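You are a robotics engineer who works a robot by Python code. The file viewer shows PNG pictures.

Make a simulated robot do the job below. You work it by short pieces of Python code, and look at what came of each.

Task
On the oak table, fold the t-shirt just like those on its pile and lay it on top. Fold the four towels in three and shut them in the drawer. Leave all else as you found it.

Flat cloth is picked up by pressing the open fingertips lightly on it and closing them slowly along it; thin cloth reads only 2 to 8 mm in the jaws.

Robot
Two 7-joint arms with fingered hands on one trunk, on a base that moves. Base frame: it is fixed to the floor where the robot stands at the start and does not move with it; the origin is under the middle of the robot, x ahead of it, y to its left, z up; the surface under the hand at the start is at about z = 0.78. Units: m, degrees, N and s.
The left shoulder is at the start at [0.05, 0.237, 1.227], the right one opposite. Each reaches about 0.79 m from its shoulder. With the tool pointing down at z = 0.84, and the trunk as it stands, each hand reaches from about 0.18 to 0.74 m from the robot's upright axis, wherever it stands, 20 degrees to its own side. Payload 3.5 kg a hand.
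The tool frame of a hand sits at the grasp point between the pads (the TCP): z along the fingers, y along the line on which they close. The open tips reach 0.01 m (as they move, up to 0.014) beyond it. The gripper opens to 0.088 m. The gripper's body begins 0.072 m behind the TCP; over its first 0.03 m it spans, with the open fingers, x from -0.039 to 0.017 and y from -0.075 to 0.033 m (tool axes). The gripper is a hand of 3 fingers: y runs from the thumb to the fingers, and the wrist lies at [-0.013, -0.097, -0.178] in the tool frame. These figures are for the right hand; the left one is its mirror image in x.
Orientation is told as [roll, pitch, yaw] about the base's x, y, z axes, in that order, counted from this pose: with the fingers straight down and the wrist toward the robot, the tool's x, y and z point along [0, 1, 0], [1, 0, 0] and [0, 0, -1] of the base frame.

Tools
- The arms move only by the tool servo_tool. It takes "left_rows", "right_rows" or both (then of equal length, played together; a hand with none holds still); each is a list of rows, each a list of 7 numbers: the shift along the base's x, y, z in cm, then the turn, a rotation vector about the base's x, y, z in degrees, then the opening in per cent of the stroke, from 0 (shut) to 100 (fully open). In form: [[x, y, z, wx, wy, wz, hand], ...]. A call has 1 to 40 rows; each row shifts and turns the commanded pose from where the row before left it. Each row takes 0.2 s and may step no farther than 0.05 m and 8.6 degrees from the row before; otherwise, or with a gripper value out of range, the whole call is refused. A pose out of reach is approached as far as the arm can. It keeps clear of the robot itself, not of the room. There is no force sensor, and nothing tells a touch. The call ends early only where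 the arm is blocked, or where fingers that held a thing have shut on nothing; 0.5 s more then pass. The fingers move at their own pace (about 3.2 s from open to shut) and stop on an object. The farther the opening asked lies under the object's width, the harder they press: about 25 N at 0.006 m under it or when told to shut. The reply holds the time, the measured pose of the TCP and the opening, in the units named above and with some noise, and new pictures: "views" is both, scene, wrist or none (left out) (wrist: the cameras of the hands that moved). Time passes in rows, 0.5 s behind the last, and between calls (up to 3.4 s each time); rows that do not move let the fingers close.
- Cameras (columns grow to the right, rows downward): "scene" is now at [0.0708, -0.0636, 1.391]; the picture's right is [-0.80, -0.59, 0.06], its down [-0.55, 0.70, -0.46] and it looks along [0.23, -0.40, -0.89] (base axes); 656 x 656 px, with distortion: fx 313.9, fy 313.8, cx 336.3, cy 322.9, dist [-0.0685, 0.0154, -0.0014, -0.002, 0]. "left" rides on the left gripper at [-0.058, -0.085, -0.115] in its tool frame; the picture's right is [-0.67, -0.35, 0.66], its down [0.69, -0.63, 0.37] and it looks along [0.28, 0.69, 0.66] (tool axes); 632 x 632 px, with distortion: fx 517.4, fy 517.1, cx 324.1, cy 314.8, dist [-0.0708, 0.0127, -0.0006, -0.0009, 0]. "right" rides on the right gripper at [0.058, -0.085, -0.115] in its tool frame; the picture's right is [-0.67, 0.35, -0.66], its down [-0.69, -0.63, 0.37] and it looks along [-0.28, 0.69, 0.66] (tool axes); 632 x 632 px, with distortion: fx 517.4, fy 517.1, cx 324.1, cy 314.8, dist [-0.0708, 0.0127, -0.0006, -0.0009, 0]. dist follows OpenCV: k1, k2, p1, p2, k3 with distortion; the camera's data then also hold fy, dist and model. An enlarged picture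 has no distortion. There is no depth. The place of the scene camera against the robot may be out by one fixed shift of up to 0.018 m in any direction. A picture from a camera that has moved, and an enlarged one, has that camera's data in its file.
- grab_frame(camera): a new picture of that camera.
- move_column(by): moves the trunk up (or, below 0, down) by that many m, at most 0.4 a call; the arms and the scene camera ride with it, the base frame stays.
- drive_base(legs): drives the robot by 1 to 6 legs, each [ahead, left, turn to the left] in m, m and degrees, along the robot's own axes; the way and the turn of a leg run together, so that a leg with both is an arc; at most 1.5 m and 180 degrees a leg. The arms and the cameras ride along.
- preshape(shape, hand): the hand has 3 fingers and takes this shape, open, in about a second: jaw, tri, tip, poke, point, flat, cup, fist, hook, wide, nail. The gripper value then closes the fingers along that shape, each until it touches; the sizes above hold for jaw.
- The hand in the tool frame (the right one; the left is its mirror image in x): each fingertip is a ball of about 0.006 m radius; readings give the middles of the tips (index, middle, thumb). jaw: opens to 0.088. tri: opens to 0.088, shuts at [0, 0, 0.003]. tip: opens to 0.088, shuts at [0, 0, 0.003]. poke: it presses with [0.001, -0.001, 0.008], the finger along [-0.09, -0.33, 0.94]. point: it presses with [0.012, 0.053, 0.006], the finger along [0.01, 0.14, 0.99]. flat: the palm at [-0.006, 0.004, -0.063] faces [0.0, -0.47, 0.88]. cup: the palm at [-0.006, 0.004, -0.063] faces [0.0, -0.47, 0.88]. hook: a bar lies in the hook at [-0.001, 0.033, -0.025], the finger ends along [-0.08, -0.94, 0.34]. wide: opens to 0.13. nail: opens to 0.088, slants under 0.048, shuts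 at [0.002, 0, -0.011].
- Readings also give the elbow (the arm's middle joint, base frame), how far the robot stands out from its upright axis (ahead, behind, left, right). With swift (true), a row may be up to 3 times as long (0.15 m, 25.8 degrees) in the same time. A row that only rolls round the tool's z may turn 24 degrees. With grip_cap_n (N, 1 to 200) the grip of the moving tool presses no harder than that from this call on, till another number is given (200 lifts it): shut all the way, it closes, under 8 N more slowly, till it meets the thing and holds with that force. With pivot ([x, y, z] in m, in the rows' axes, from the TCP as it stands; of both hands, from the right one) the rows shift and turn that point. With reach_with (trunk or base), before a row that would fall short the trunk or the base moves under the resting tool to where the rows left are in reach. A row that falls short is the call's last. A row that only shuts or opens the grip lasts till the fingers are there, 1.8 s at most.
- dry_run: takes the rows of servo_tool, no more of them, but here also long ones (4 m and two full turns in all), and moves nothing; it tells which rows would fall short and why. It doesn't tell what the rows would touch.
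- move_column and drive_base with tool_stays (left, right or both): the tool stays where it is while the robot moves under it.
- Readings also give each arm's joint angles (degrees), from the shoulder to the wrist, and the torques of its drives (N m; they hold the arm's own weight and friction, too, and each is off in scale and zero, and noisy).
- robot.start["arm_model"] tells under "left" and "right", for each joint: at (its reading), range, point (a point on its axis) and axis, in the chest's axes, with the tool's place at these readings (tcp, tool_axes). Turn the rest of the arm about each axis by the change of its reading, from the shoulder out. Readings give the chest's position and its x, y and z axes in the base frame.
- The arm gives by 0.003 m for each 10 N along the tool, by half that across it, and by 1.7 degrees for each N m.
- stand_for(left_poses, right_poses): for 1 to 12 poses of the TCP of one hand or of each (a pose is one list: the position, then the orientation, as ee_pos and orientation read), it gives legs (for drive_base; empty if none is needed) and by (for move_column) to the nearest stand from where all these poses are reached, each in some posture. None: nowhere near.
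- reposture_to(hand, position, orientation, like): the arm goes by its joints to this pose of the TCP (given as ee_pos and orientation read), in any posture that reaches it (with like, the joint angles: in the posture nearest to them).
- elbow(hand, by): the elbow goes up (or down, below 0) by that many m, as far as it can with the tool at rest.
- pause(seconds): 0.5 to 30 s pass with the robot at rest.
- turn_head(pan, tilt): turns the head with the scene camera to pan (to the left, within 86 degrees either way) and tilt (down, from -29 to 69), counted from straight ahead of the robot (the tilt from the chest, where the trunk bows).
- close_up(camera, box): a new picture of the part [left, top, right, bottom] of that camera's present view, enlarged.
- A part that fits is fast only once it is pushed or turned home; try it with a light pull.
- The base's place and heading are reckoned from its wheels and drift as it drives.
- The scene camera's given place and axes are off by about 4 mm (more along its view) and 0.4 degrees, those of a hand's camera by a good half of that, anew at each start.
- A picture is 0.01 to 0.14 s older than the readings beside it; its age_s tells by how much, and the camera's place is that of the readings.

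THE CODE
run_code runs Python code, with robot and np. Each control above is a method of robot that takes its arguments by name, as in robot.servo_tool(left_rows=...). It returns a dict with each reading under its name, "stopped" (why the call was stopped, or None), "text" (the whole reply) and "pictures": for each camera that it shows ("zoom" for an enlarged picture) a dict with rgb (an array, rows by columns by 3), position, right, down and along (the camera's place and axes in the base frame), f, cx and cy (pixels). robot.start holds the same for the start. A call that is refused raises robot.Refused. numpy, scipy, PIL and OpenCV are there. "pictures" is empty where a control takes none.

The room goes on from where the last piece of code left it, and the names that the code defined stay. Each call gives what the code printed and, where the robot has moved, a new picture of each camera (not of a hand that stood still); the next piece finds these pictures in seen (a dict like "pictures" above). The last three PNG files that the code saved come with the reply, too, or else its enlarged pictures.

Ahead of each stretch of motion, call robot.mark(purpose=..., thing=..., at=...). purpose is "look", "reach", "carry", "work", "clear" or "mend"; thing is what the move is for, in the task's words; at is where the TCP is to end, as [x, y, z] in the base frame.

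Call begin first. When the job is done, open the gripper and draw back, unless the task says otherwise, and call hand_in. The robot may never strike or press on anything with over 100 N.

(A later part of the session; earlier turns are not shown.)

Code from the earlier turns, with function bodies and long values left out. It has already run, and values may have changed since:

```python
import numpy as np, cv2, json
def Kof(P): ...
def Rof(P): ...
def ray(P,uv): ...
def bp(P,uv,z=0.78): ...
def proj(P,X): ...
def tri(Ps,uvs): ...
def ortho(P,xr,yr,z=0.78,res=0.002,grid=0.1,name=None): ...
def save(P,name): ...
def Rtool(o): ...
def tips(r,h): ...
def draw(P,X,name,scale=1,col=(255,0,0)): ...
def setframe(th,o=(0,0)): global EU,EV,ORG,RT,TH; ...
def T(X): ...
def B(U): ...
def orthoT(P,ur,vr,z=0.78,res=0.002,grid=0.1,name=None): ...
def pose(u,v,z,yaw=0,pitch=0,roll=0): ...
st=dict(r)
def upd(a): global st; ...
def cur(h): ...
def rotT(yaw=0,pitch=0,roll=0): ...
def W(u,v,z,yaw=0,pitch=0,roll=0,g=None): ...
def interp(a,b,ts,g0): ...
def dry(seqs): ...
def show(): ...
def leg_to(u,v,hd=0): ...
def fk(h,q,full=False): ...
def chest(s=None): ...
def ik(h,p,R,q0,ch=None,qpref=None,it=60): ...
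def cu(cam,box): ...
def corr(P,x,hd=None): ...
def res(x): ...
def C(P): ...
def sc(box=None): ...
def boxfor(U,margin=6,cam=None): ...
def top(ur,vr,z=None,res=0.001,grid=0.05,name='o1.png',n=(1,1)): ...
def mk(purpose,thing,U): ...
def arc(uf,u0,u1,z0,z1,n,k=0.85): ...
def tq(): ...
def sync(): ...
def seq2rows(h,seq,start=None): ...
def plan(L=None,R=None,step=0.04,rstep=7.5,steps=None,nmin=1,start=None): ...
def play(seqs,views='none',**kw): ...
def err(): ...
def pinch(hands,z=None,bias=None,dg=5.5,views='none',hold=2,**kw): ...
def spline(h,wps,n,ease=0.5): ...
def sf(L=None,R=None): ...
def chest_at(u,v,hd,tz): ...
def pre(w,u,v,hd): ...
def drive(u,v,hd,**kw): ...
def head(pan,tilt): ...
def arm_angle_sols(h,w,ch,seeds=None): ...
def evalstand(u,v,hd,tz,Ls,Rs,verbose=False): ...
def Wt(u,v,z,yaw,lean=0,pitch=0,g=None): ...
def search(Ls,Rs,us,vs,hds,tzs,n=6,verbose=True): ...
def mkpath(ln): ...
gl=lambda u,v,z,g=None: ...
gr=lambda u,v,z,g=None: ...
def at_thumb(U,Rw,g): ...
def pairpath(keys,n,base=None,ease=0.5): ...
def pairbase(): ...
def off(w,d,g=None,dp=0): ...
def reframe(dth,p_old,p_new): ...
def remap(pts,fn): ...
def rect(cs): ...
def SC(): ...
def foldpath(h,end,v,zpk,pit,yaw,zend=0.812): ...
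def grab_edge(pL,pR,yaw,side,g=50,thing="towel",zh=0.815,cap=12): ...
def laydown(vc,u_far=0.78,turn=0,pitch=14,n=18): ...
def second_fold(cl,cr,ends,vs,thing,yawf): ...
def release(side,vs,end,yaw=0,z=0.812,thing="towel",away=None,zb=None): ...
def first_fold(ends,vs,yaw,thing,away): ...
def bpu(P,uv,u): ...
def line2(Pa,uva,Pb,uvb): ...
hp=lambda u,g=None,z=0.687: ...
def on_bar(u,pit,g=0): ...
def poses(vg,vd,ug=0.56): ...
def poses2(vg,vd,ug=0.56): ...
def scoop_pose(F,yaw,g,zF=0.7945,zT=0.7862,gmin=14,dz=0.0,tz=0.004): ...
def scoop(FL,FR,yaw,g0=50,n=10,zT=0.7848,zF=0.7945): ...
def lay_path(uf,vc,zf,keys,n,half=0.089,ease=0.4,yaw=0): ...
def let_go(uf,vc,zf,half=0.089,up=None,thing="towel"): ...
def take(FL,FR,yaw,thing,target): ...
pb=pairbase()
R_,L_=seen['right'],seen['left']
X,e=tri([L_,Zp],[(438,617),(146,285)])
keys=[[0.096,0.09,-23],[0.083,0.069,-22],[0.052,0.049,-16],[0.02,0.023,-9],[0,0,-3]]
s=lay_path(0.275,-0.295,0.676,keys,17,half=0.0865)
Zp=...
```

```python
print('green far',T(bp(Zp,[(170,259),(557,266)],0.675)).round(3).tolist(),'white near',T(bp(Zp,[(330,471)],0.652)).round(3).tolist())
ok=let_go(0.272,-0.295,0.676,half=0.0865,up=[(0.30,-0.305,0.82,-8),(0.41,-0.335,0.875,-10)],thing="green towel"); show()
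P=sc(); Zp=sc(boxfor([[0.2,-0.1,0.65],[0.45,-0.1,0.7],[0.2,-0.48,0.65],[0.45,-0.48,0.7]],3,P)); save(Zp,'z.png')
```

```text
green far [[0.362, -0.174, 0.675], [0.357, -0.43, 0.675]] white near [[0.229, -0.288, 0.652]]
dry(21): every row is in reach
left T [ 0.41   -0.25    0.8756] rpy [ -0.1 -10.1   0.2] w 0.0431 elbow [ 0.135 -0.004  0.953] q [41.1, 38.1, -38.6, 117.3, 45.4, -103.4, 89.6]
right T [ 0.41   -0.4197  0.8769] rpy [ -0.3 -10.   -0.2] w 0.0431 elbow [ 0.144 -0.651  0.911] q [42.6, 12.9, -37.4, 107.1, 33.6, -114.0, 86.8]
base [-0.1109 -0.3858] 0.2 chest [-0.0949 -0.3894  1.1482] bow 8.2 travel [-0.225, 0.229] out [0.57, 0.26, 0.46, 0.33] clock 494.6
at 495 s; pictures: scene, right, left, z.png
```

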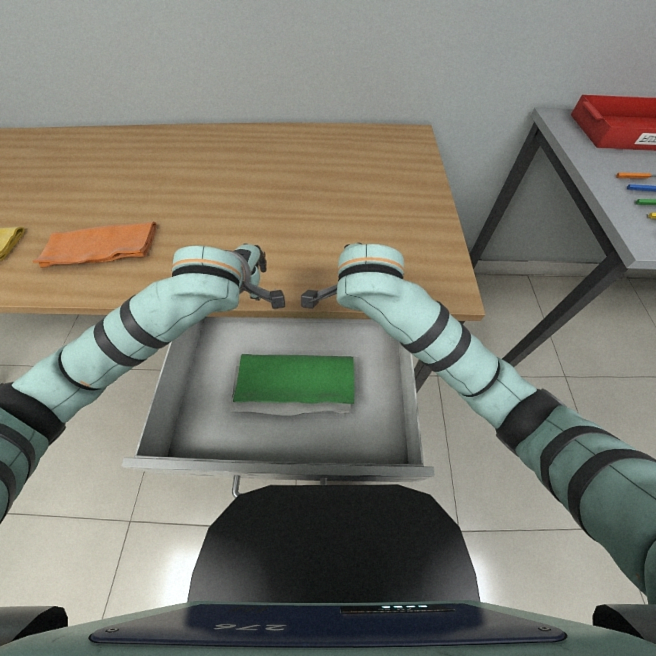

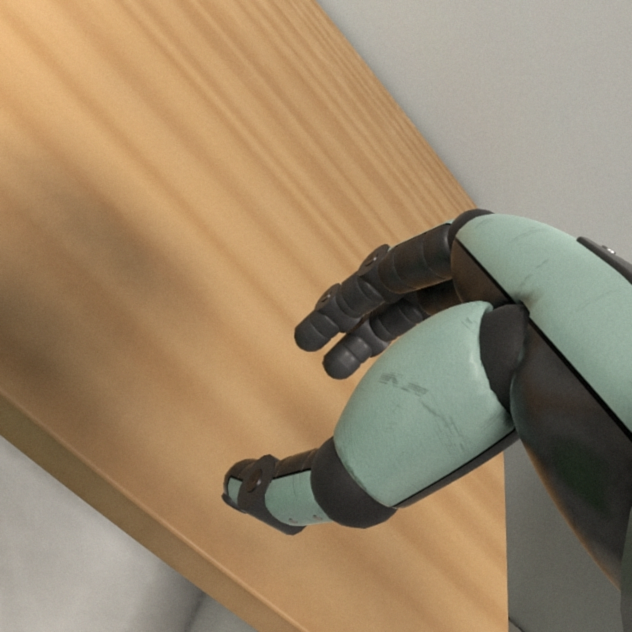

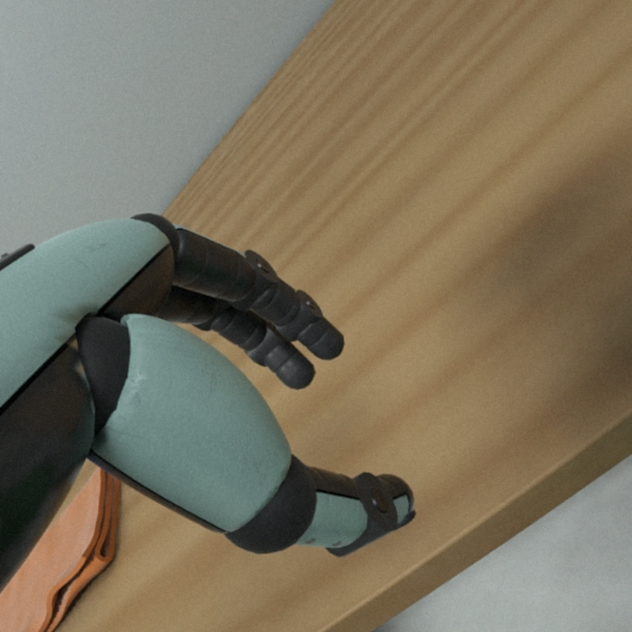

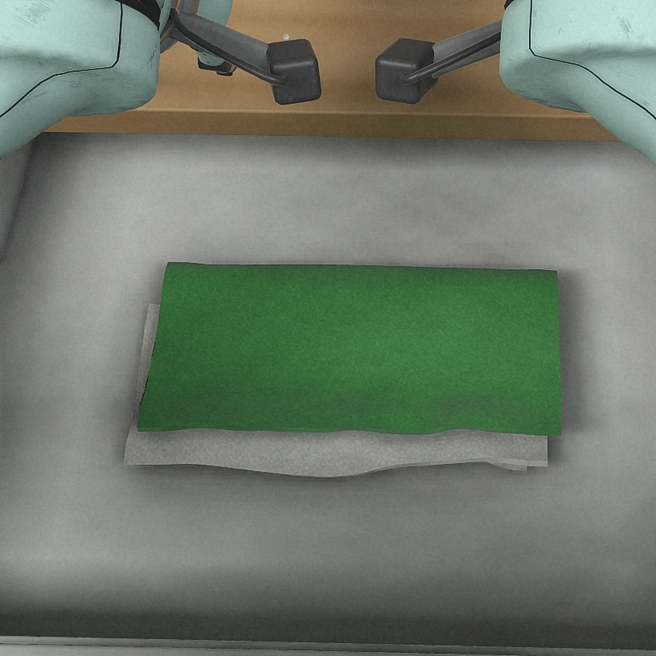

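```python
Zg=Zp
print('green',T(bp(Zg,[(168,262),(557,270),(138,431),(561,435)],0.675)).round(3).tolist())
mk("reach","orange towel",[0.41,0.11,0.875])
a=drive(-0.115,0.14,0); show()
P=sc(); Zp=sc(boxfor([[0.5,0.38,0.78],[0.7,0.38,0.8],[0.5,0.02,0.78],[0.7,0.02,0.8]],3,P)); save(Zp,'z.png')
```

```text
green [[0.36, -0.174, 0.675], [0.354, -0.43, 0.675], [0.247, -0.173, 0.675], [0.245, -0.43, 0.675]]
left T [0.4083 0.2695 0.8751] rpy [ -0.1 -10.1  -0.5] w 0.0431 elbow [0.136 0.519 0.953] q [41.1, 38.1, -38.7, 117.3, 45.3, -103.2, 89.6]
right T [0.4064 0.0994 0.8762] rpy [ -0.2 -10.   -0.8] w 0.0431 elbow [ 0.137 -0.128  0.911] q [42.5, 13.0, -37.4, 107.1, 33.5, -113.9, 86.8]
base [-0.1134  0.1369] -0.6 chest [-0.0981  0.1358  1.1482] bow 8.2 travel [-0.225, 0.229] out [0.57, 0.26, 0.46, 0.33] clock 497.8
at 498 s; pictures: scene, right, left, z.png
```

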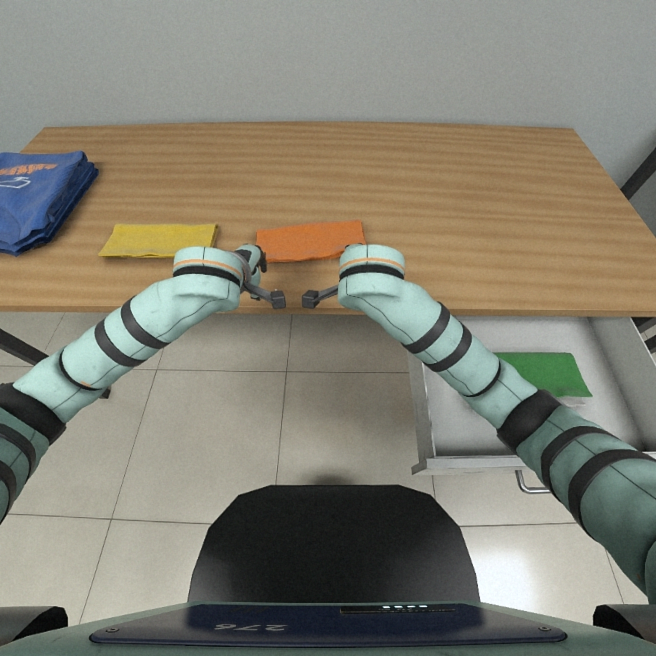

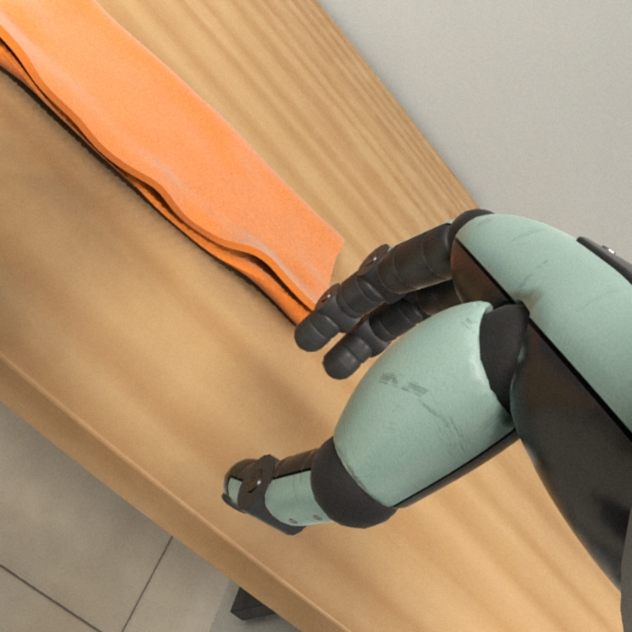

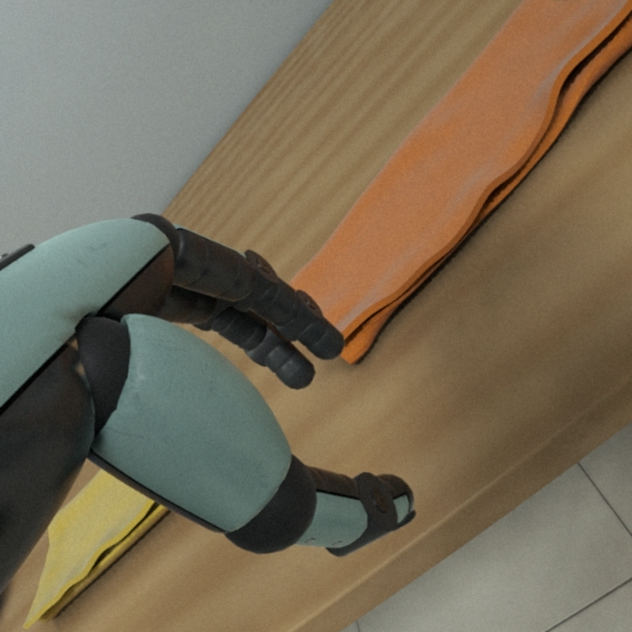

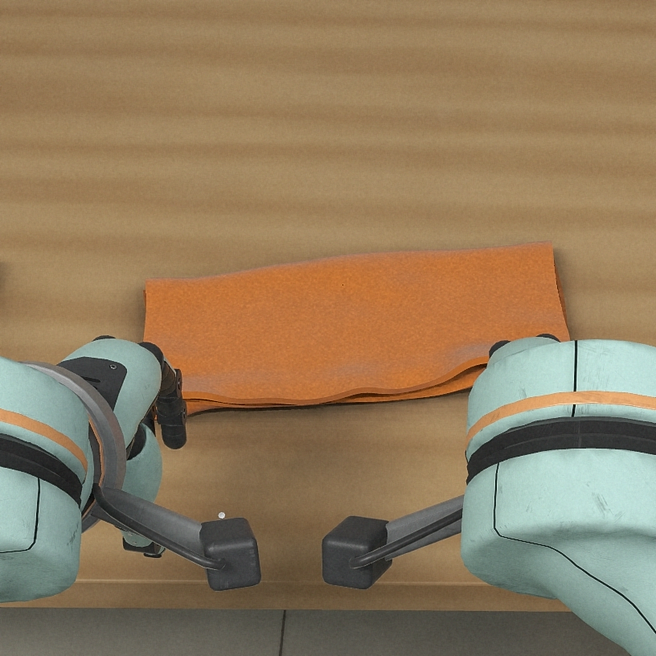

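```python
R_,L_=seen['right'],seen['left']
z=0.786
print('roll R',T(bp(R_,[(296,324),(260,288),(220,260),(165,215),(100,155),(0,65)],z)).round(3)[:,:2].tolist())
print('roll L',T(bp(L_,[(352,364),(392,318),(450,255),(510,195),(570,118),(630,52)],z)).round(3)[:,:2].tolist())
print('flap R',T(bp(R_,[(310,307),(255,255),(215,245),(160,193),(100,150),(0,35)],0.798)).round(3)[:,:2].tolist())
print('flap L',T(bp(L_,[(345,338),(400,298),(470,228),(535,155),(565,80),(630,12)],0.797)).round(3)[:,:2].tolist())
print('scene far',T(bp(Zp,[(146,281),(350,254),(551,241)],0.803)).round(3).tolist())
print('table edge',T(bp(R_,[(0,353),(150,475),(345,630)],0.78)).round(3).tolist(), T(bp(L_,[(290,630),(632,385)],0.78)).round(3).tolist())
Z2=sc(boxfor([[0.2,-0.15,0.65],[0.4,-0.15,0.7],[0.2,-0.46,0.65],[0.4,-0.46,0.7]],3,P)); save(Z2,'z.png')
```

```text
roll R [[0.557, 0.07], [0.557, 0.103], [0.549, 0.132], [0.544, 0.172], [0.542, 0.217], [0.537, 0.28]]
roll L [[0.529, 0.306], [0.534, 0.27], [0.538, 0.222], [0.538, 0.177], [0.548, 0.126], [0.552, 0.081]]
flap R [[0.564, 0.072], [0.561, 0.12], [0.54, 0.141], [0.539, 0.181], [0.529, 0.216], [0.539, 0.287]]
flap L [[0.537, 0.298], [0.528, 0.257], [0.528, 0.204], [0.533, 0.155], [0.561, 0.113], [0.561, 0.067]]
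scene far [[0.625, 0.316, 0.803], [0.647, 0.192, 0.803], [0.657, 0.066, 0.803]]
table edge [[0.42, 0.175, 0.78], [0.418, 0.1, 0.78], [0.414, -0.025, 0.78]] [[0.421, 0.4, 0.78], [0.413, 0.206, 0.78]]
at 498 s; pictures: z.png
```

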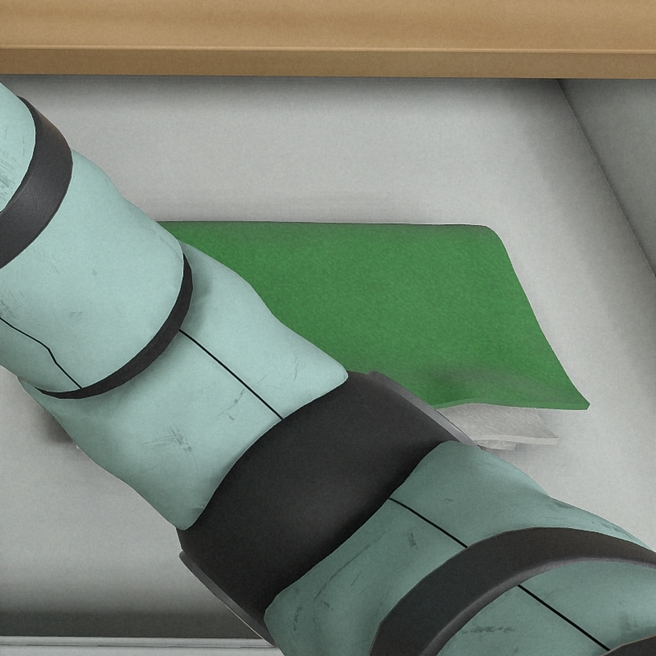

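```python
for uv1,uv2 in (((561,435),(588,406)),((547,466),(557,441)),((557,270),(487,225))):
    X,e=tri([Zg,Z2],[uv1,uv2]); print(T(X).round(3),np.round(e,4))
print(take((0.571,0.279),(0.593,0.11),7,"orange towel",[0.27,-0.383,0.695])); show()
```

```text
[ 0.243 -0.429  0.681] [0.0006 0.0006]
[ 0.23  -0.421  0.661] [0.0005 0.0005]
[ 0.356 -0.43   0.668] [0.0015 0.0015]
dry(9): every row is in reach
widths 0.0114 0.0119
[[0.5694, 0.2735, 0.7954], [0.568, 0.2883, 0.796], [0.5528, 0.2745, 0.7913]]
[[0.592, 0.1154, 0.7953], [0.5936, 0.1016, 0.7957], [0.5754, 0.1096, 0.7903]]
True
left T [0.5662 0.2783 0.8497] rpy [ -0.1 -23.6   6.9] w 0.011 elbow [0.187 0.463 0.974] q [53.2, 29.6, -44.1, 79.7, 18.2, -71.5, 85.7]
right T [0.5883 0.1094 0.8495] rpy [ -0.3 -23.3   7.4] w 0.0117 elbow [ 0.209 -0.109  0.987] q [62.0, 14.7, -44.6, 61.2, 16.0, -55.7, 69.7]
base [-0.1133  0.1366] -0.6 chest [-0.0969  0.1365  1.1482] bow 8.3 travel [-0.225, 0.229] out [0.74, 0.26, 0.41, 0.32] clock 505.9
at 506 s; pictures: scene, right, left
```

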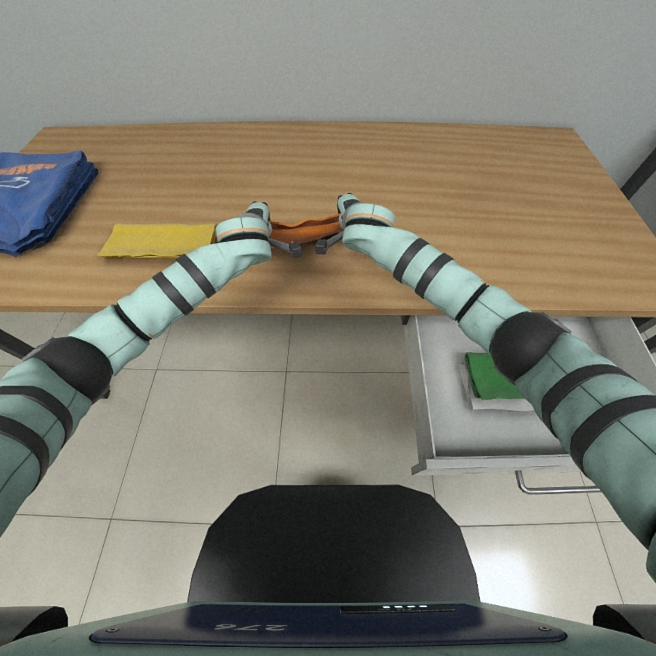

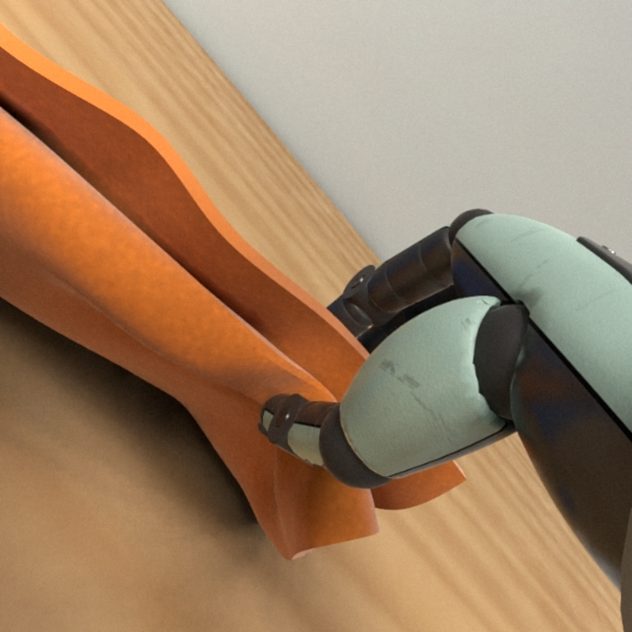

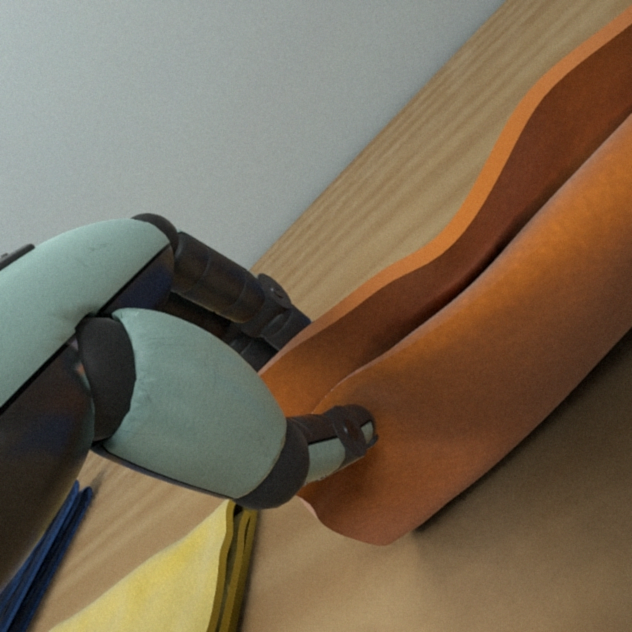

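```python
sync()
pb=pairbase()
s=pairpath([[0.565,0.19,0.895,-1,0],[0.48,0.16,0.912,-5,0],[0.385,0.125,0.90,-7.7,0]],13,pb,ease=0.7)
if dry(s):
    a=play(s)
    a=drive(-0.125,-0.29,0); show()
    P=sc(); Zp=sc(boxfor([[0.2,-0.1,0.65],[0.45,-0.1,0.85],[0.2,-0.48,0.65],[0.45,-0.48,0.85]],3,P)); save(Zp,'z.png')
```

```text
dry(13): every row is in reach
left T [ 0.373  -0.1999  0.8997] rpy [ -0.2 -23.6   0.3] w 0.011 elbow [0.11  0.057 0.917] q [38.3, 27.6, -44.3, 123.0, 24.4, -108.0, 93.3]
right T [ 0.3741 -0.3705  0.9008] rpy [ -0.2 -23.5   0.4] w 0.0114 elbow [ 0.085 -0.606  0.894] q [32.3, 23.3, -37.2, 123.9, 20.6, -104.6, 82.7]
base [-0.1261 -0.2832] 0.4 chest [-0.1099 -0.28    1.1477] bow 8.2 travel [-0.225, 0.23] out [0.53, 0.26, 0.41, 0.39] clock 511.9
at 512 s; pictures: scene, right, left, z.png
```

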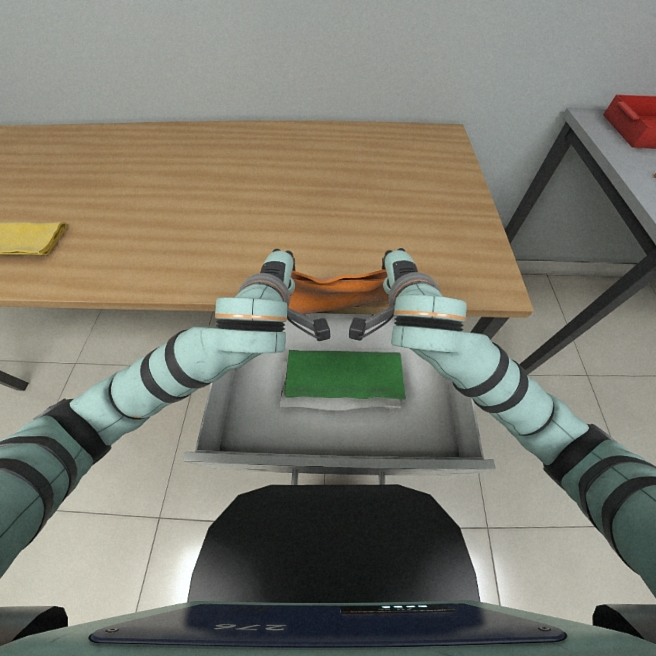

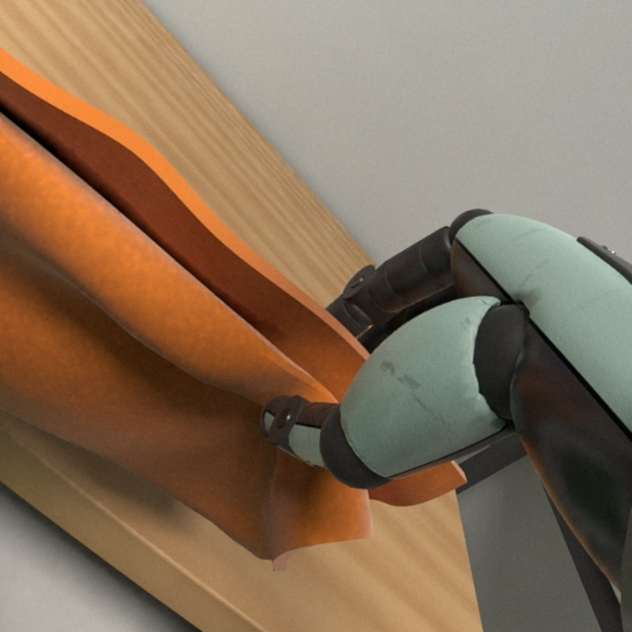

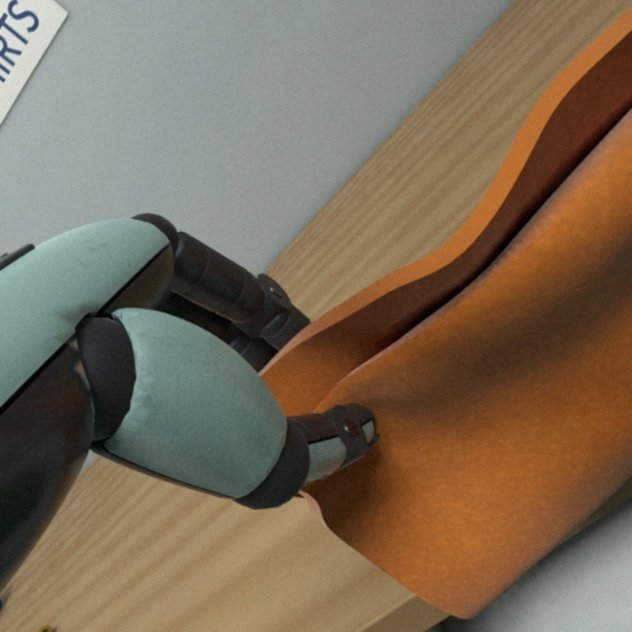

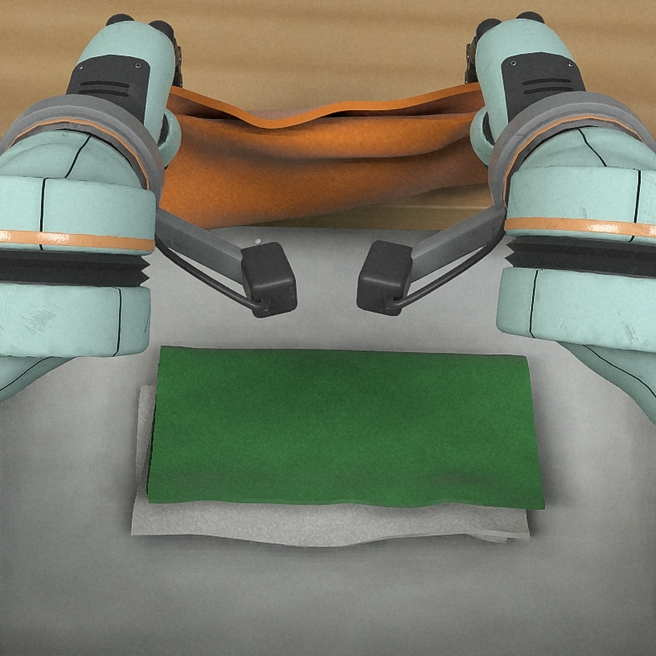

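```python
R_,L_=seen['right'],seen['left']
print('green',T(bp(Zp,[(161,346),(527,356),(148,501),(545,509)],0.677)).round(3).tolist())
for P_,uv,h in((R_,(280,570),'right'),(R_,(150,480),'right'),(R_,(0,412),'right'),(L_,(463,618),'left'),(L_,(630,475),'left')):
    X=[T(bp(P_,uv,z))[0] for z in(0.85,0.84,0.83,0.82,0.81)]
    print(h,uv,[(x.round(3).tolist(),round(float(np.linalg.norm((x-T(cur(h)[0]))[[0,2]])),3)) for x in X])
print([T(bp(Zp,[(200,228),(330,215),(480,183)],z)).round(3).tolist() for z in(0.83,0.82,0.81)])
```

```text
green [[0.354, -0.174, 0.677], [0.347, -0.429, 0.677], [0.243, -0.175, 0.677], [0.239, -0.43, 0.677]]
right (280, 570) [([0.371, -0.416, 0.85], 0.051), ([0.381, -0.424, 0.84], 0.061), ([0.391, -0.432, 0.83], 0.073), ([0.401, -0.441, 0.82], 0.085), ([0.411, -0.449, 0.81], 0.098)]
right (150, 480) [([0.367, -0.358, 0.85], 0.051), ([0.377, -0.362, 0.84], 0.061), ([0.387, -0.365, 0.83], 0.072), ([0.396, -0.369, 0.82], 0.084), ([0.406, -0.373, 0.81], 0.096)]
right (0, 412) [([0.354, -0.312, 0.85], 0.055), ([0.362, -0.312, 0.84], 0.062), ([0.37, -0.312, 0.83], 0.071), ([0.379, -0.312, 0.82], 0.081), ([0.387, -0.312, 0.81], 0.092)]
left (463, 618) [([0.334, -0.19, 0.85], 0.063), ([0.341, -0.184, 0.84], 0.068), ([0.348, -0.179, 0.83], 0.074), ([0.355, -0.173, 0.82], 0.082), ([0.362, -0.167, 0.81], 0.09)]
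left (630, 475) [([0.34, -0.249, 0.85], 0.06), ([0.347, -0.248, 0.84], 0.065), ([0.355, -0.247, 0.83], 0.072), ([0.362, -0.246, 0.82], 0.08), ([0.37, -0.245, 0.81], 0.09)]
[[[0.354, -0.217, 0.83], [0.363, -0.292, 0.83], [0.385, -0.38, 0.83]], [[0.36, -0.216, 0.82], [0.369, -0.292, 0.82], [0.392, -0.381, 0.82]], [[0.367, -0.214, 0.81], [0.376, -0.292, 0.81], [0.399, -0.383, 0.81]]]
at 512 s; pictures: none, as the robot has not moved
```

```python
sync()
keys=[[0.088,0.15,-23],[0.088,0.092,-23],[0.08,0.067,-22],[0.052,0.048,-16],[0.02,0.023,-9],[0,0,-3]]
s=lay_path(0.268,-0.298,0.697,keys,21,half=0.088)
if dry(s):
    mk("carry","orange towel",[0.268,-0.386,0.697])
    a=play(s); show()
    P=sc(); Zp=sc(boxfor([[0.2,-0.1,0.65],[0.45,-0.1,0.7],[0.2,-0.48,0.65],[0.45,-0.48,0.7]],3,P)); save(Zp,'z.png')
```

```text
dry(21): every row is in reach
left T [ 0.2681 -0.2108  0.6975] rpy [-0.  -3.2 -0.3] w 0.0106 elbow [0.041 0.064 0.882] q [25.6, 27.2, -59.4, 109.2, 18.5, -93.7, 99.2]
right T [ 0.2677 -0.3863  0.6975] rpy [ 0.1 -3.1 -0.2] w 0.011 elbow [-0.001 -0.637  0.873] q [16.7, 28.0, -49.6, 112.3, 15.2, -88.6, 88.1]
base [-0.1262 -0.2829] 0.4 chest [-0.1114 -0.2816  1.1482] bow 8.1 travel [-0.225, 0.23] out [0.44, 0.26, 0.41, 0.43] clock 516.8
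at 517 s; pictures: scene, right, left, z.png
```

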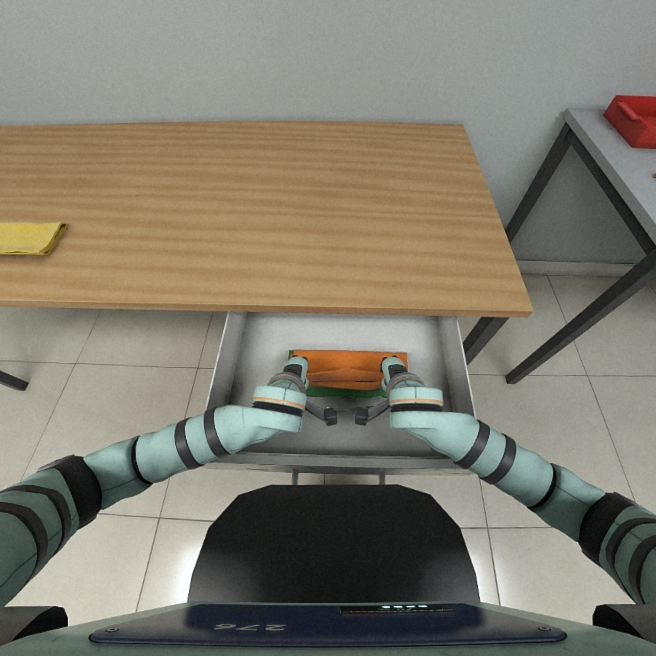

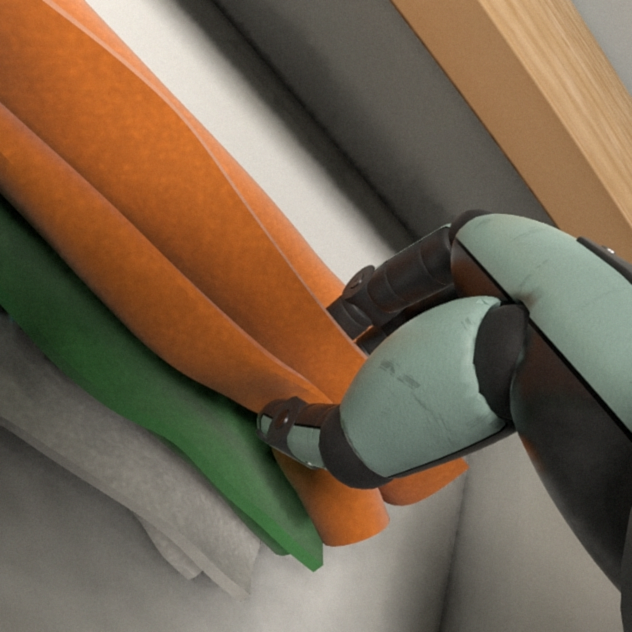

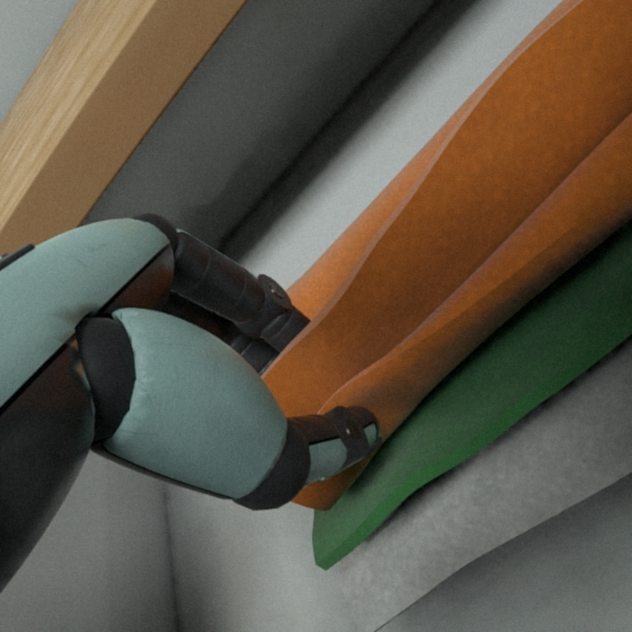

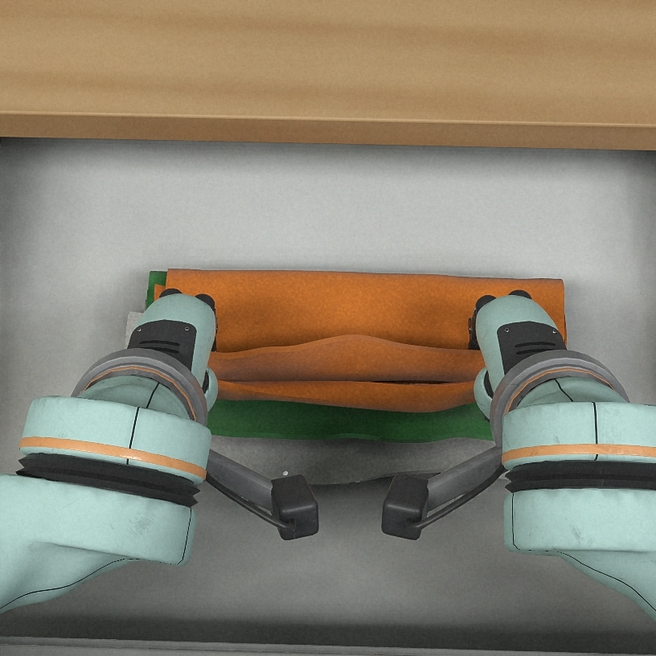

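```python
def let_go2(uf,vc,zf,half=0.088,up=None,thing="towel"):
    w={}
    for h,sg in(('left',1),('right',-1)):
        v=vc+sg*half
        w[h]=[W(uf-0.003,v,zf+0.002,0,-16,g=0),W(uf-0.004,v,zf+0.002,0,-14,g=14),W(uf-0.019,v,zf+0.002,0,-7,g=44),W(uf-0.036,v,zf+0.007,0,-3,g=46),W(uf-0.053,v,zf+0.016,0,0,g=48),W(uf-0.048,v,zf+0.05,0,-2,g=50)]+[W(u_,vc_+sg*0.085,z_,0,p_,g=50) for u_,vc_,z_,p_ in up]
    s=plan(L=w['left'],R=w['right'],steps=[0.004,0.004,0.003,0.008,0.01,0.025]+[0.04]*len(up))
    if dry(s):
        mk("clear",thing,T(w['right'][-1][0])); play(s); return True
ok=let_go2(0.268,-0.298,0.697,up=[(0.29,-0.29,0.82,-8),(0.41,-0.27,0.875,-10)],thing="orange towel"); show()
P=sc(); Zp=sc(boxfor([[0.2,-0.1,0.65],[0.45,-0.1,0.7],[0.2,-0.48,0.65],[0.45,-0.48,0.7]],3,P)); save(Zp,'z.png')
```

```text
dry(22): every row is in reach
left T [ 0.4107 -0.1856  0.8742] rpy [ -0.1 -10.   -0.1] w 0.0436 elbow [0.13  0.048 0.931] q [42.6, 26.4, -36.6, 110.5, 40.5, -106.4, 85.5]
right T [ 0.4105 -0.3561  0.874 ] rpy [ -0.1 -10.    0.1] w 0.0427 elbow [ 0.119 -0.568  0.906] q [39.3, 16.8, -31.3, 108.7, 34.0, -108.8, 78.9]
base [-0.1262 -0.2829] 0.4 chest [-0.1097 -0.2812  1.1477] bow 8.2 travel [-0.225, 0.23] out [0.59, 0.26, 0.4, 0.35] clock 522.1
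at 522 s; pictures: scene, right, left, z.png
```

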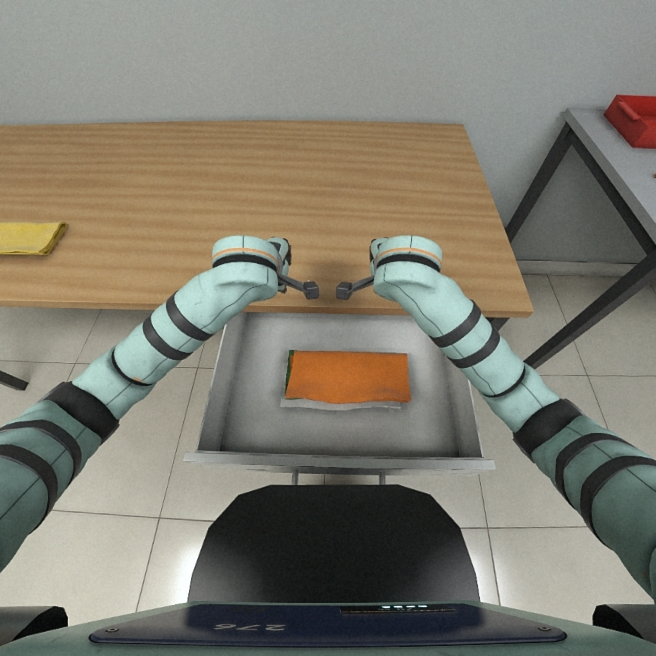

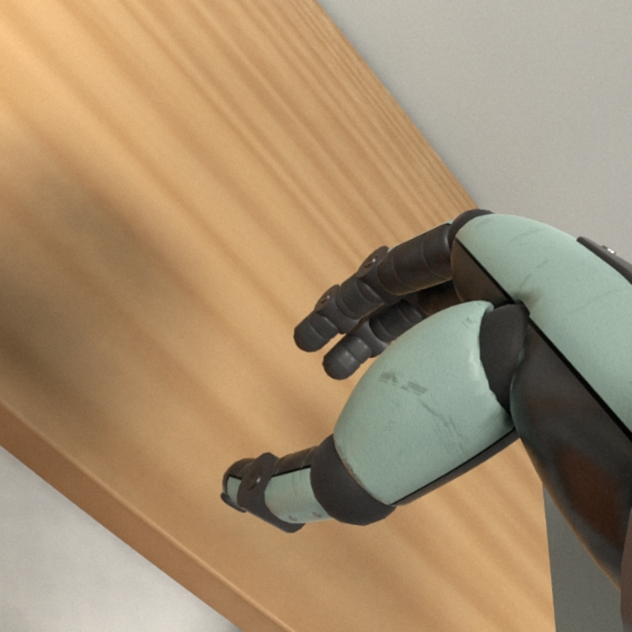

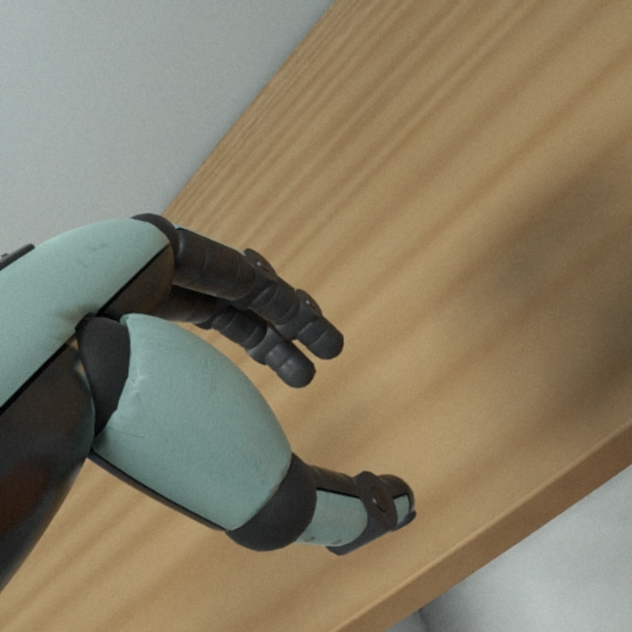

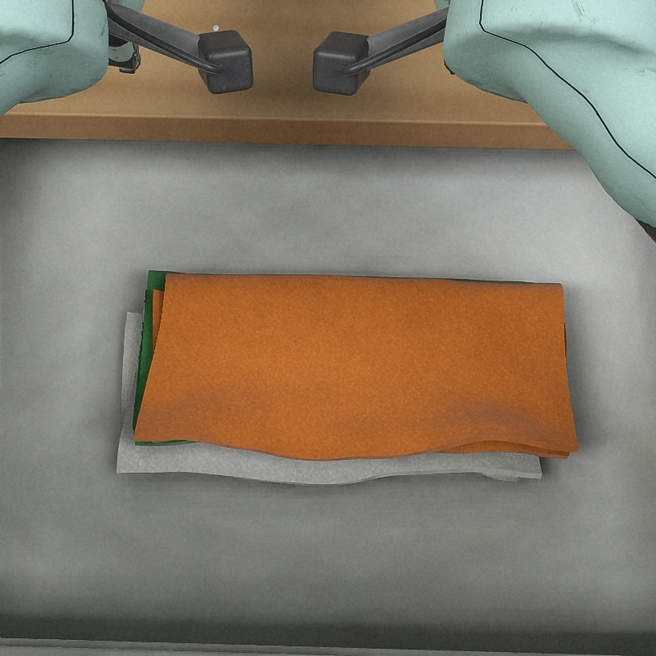

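```python
Zo=Zp
print('orange',T(bp(Zo,[(166,274),(562,283),(135,441),(578,450)],0.695)).round(3).tolist())
mk("reach","yellow towel",[0.42,0.47,0.875])
a=drive(-0.11,0.545,0); show()
P=sc(); Zp=sc(boxfor([[0.5,0.73,0.78],[0.7,0.73,0.8],[0.5,0.38,0.78],[0.7,0.38,0.8]],3,P)); save(Zp,'z.png')
Z2=sc(boxfor([[0.2,-0.15,0.64],[0.4,-0.15,0.71],[0.2,-0.46,0.64],[0.4,-0.46,0.71]],3,P)); save(Z2,'z2.png')
```

```text
orange [[0.343, -0.188, 0.695], [0.337, -0.439, 0.695], [0.235, -0.178, 0.695], [0.23, -0.436, 0.695]]
left T [0.4274 0.6326 0.8742] rpy [ -0.1 -10.   -0.6] w 0.0436 elbow [0.149 0.869 0.93 ] q [42.5, 26.4, -36.6, 110.5, 40.5, -106.4, 85.5]
right T [0.4259 0.4624 0.8742] rpy [ -0.  -10.   -0.4] w 0.0427 elbow [0.132 0.253 0.906] q [39.3, 16.8, -31.2, 108.7, 34.1, -108.7, 78.9]
base [-0.112   0.5387] -0.1 chest [-0.0938  0.5418  1.1478] bow 8.2 travel [-0.225, 0.23] out [0.59, 0.26, 0.4, 0.35] clock 526.9
at 527 s; pictures: scene, right, left, z.png, z2.png
```

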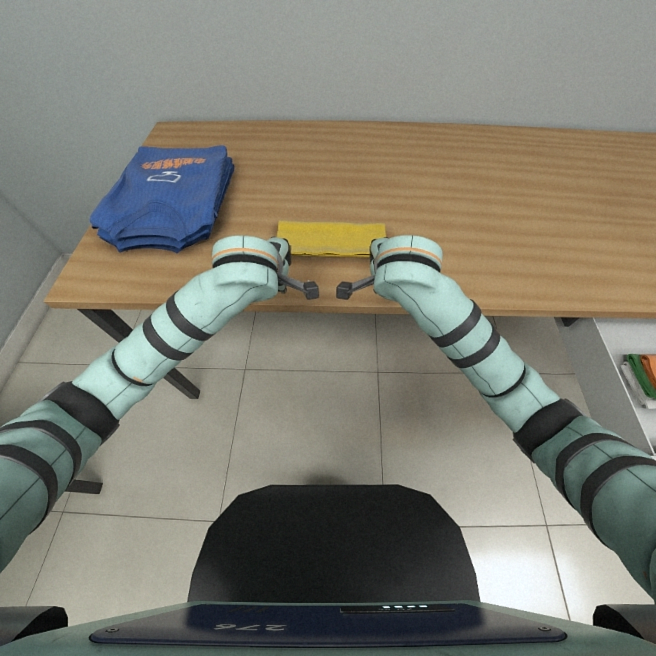

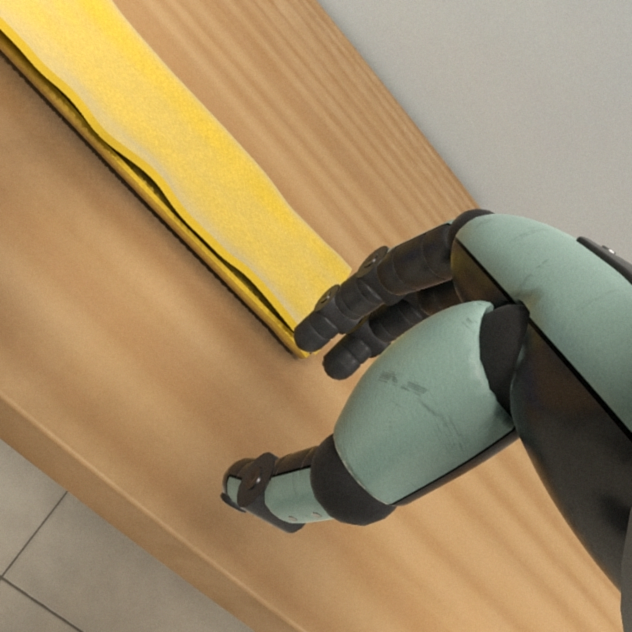

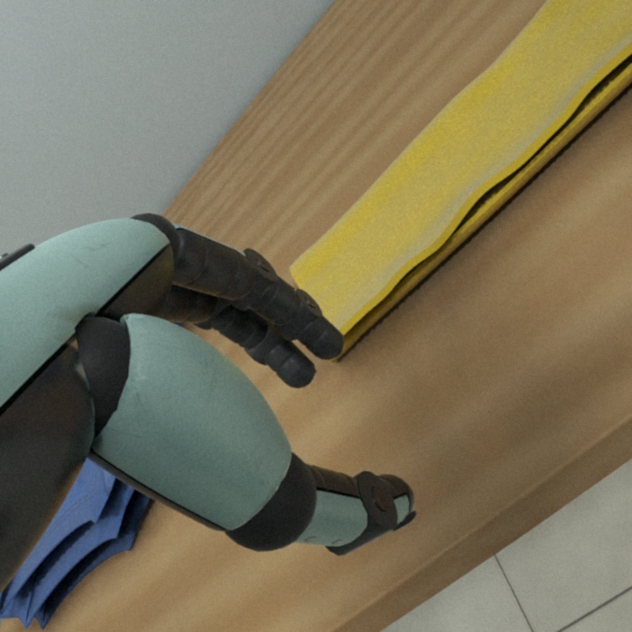

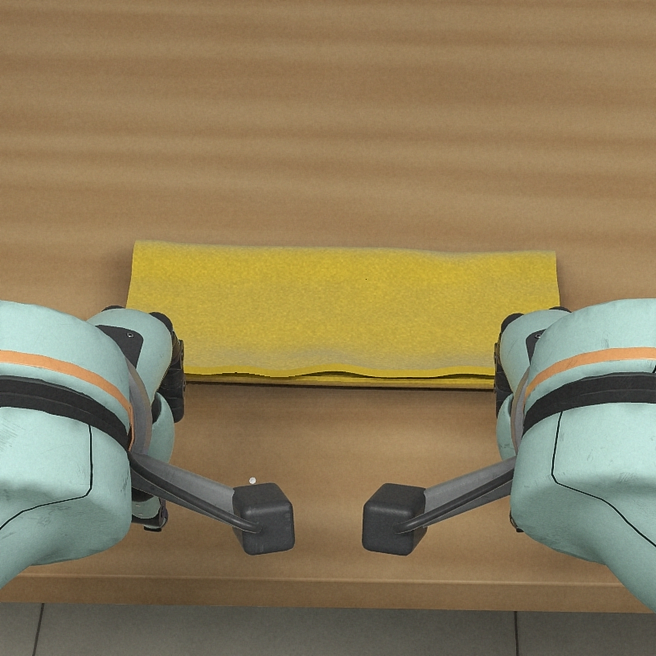

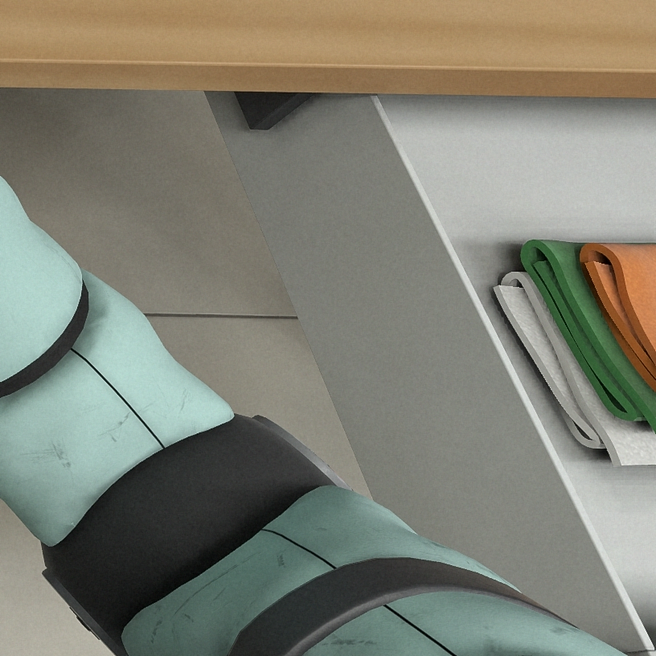

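```python
for uv1,uv2 in (((166,274),(597,243)),((117,472),(613,464)),((149,271),(535,240))):
    X,e=tri([Zo,Z2],[uv1,uv2]); print(T(X).round(3),np.round(e,4))
R_,L_=seen['right'],seen['left']
z=0.786
print('roll R',T(bp(R_,[(302,358),(260,315),(200,255),(130,187),(60,113),(0,50)],z)).round(3)[:,:2].tolist())
print('roll L',T(bp(L_,[(337,360),(392,308),(450,253),(510,197),(570,139),(630,80)],z)).round(3)[:,:2].tolist())
print('flap R',T(bp(R_,[(296,330),(255,285),(180,215),(110,145),(0,30)],0.797)).round(3)[:,:2].tolist())
print('flap L',T(bp(L_,[(343,333),(410,270),(480,197),(560,128),(630,55)],0.797)).round(3)[:,:2].tolist())
print('scene far',T(bp(Zp,[(135,240),(350,248),(555,252)],0.803)).round(3).tolist())
```

```text
[ 0.344 -0.188  0.689] [0.0013 0.0013]
[ 0.226 -0.162  0.655] [0.0015 0.0015]
[ 0.355 -0.173  0.67 ] [0.0016 0.0016]
roll R [[0.553, 0.422], [0.555, 0.459], [0.557, 0.507], [0.557, 0.559], [0.561, 0.61], [0.563, 0.651]]
roll L [[0.56, 0.677], [0.558, 0.63], [0.557, 0.584], [0.554, 0.541], [0.553, 0.499], [0.553, 0.46]]
flap R [[0.555, 0.439], [0.558, 0.474], [0.556, 0.53], [0.557, 0.58], [0.561, 0.654]]
flap L [[0.56, 0.66], [0.557, 0.606], [0.559, 0.552], [0.552, 0.501], [0.553, 0.454]]
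scene far [[0.659, 0.675, 0.803], [0.65, 0.543, 0.803], [0.646, 0.418, 0.803]]
at 527 s; pictures: none, as the robot has not moved
```

```python
print(take((0.594,0.632),(0.588,0.462),-2,"yellow towel",[0.262,-0.386,0.713])); show()
```

```text
dry(9): every row is in reach
widths 0.0123 0.0143
[[0.5921, 0.626, 0.7958], [0.5948, 0.6407, 0.7956], [0.5767, 0.6302, 0.7922]]
[[0.5866, 0.4674, 0.7953], [0.5869, 0.4534, 0.7956], [0.5699, 0.4652, 0.7908]]
True
left T [0.5895 0.633  0.8509] rpy [ -0.1 -23.3  -2.1] w 0.0114 elbow [0.203 0.833 0.978] q [56.9, 23.4, -42.6, 70.8, 18.2, -60.6, 73.0]
right T [0.5829 0.4623 0.85  ] rpy [ -0.  -23.4  -2. ] w 0.0132 elbow [0.195 0.275 0.964] q [55.6, 16.9, -38.0, 69.7, 12.4, -66.2, 75.0]
base [-0.1119  0.5386] -0.1 chest [-0.093   0.5413  1.1478] bow 8.3 travel [-0.225, 0.23] out [0.73, 0.26, 0.37, 0.34] clock 534.7
at 535 s; pictures: scene, right, left
```

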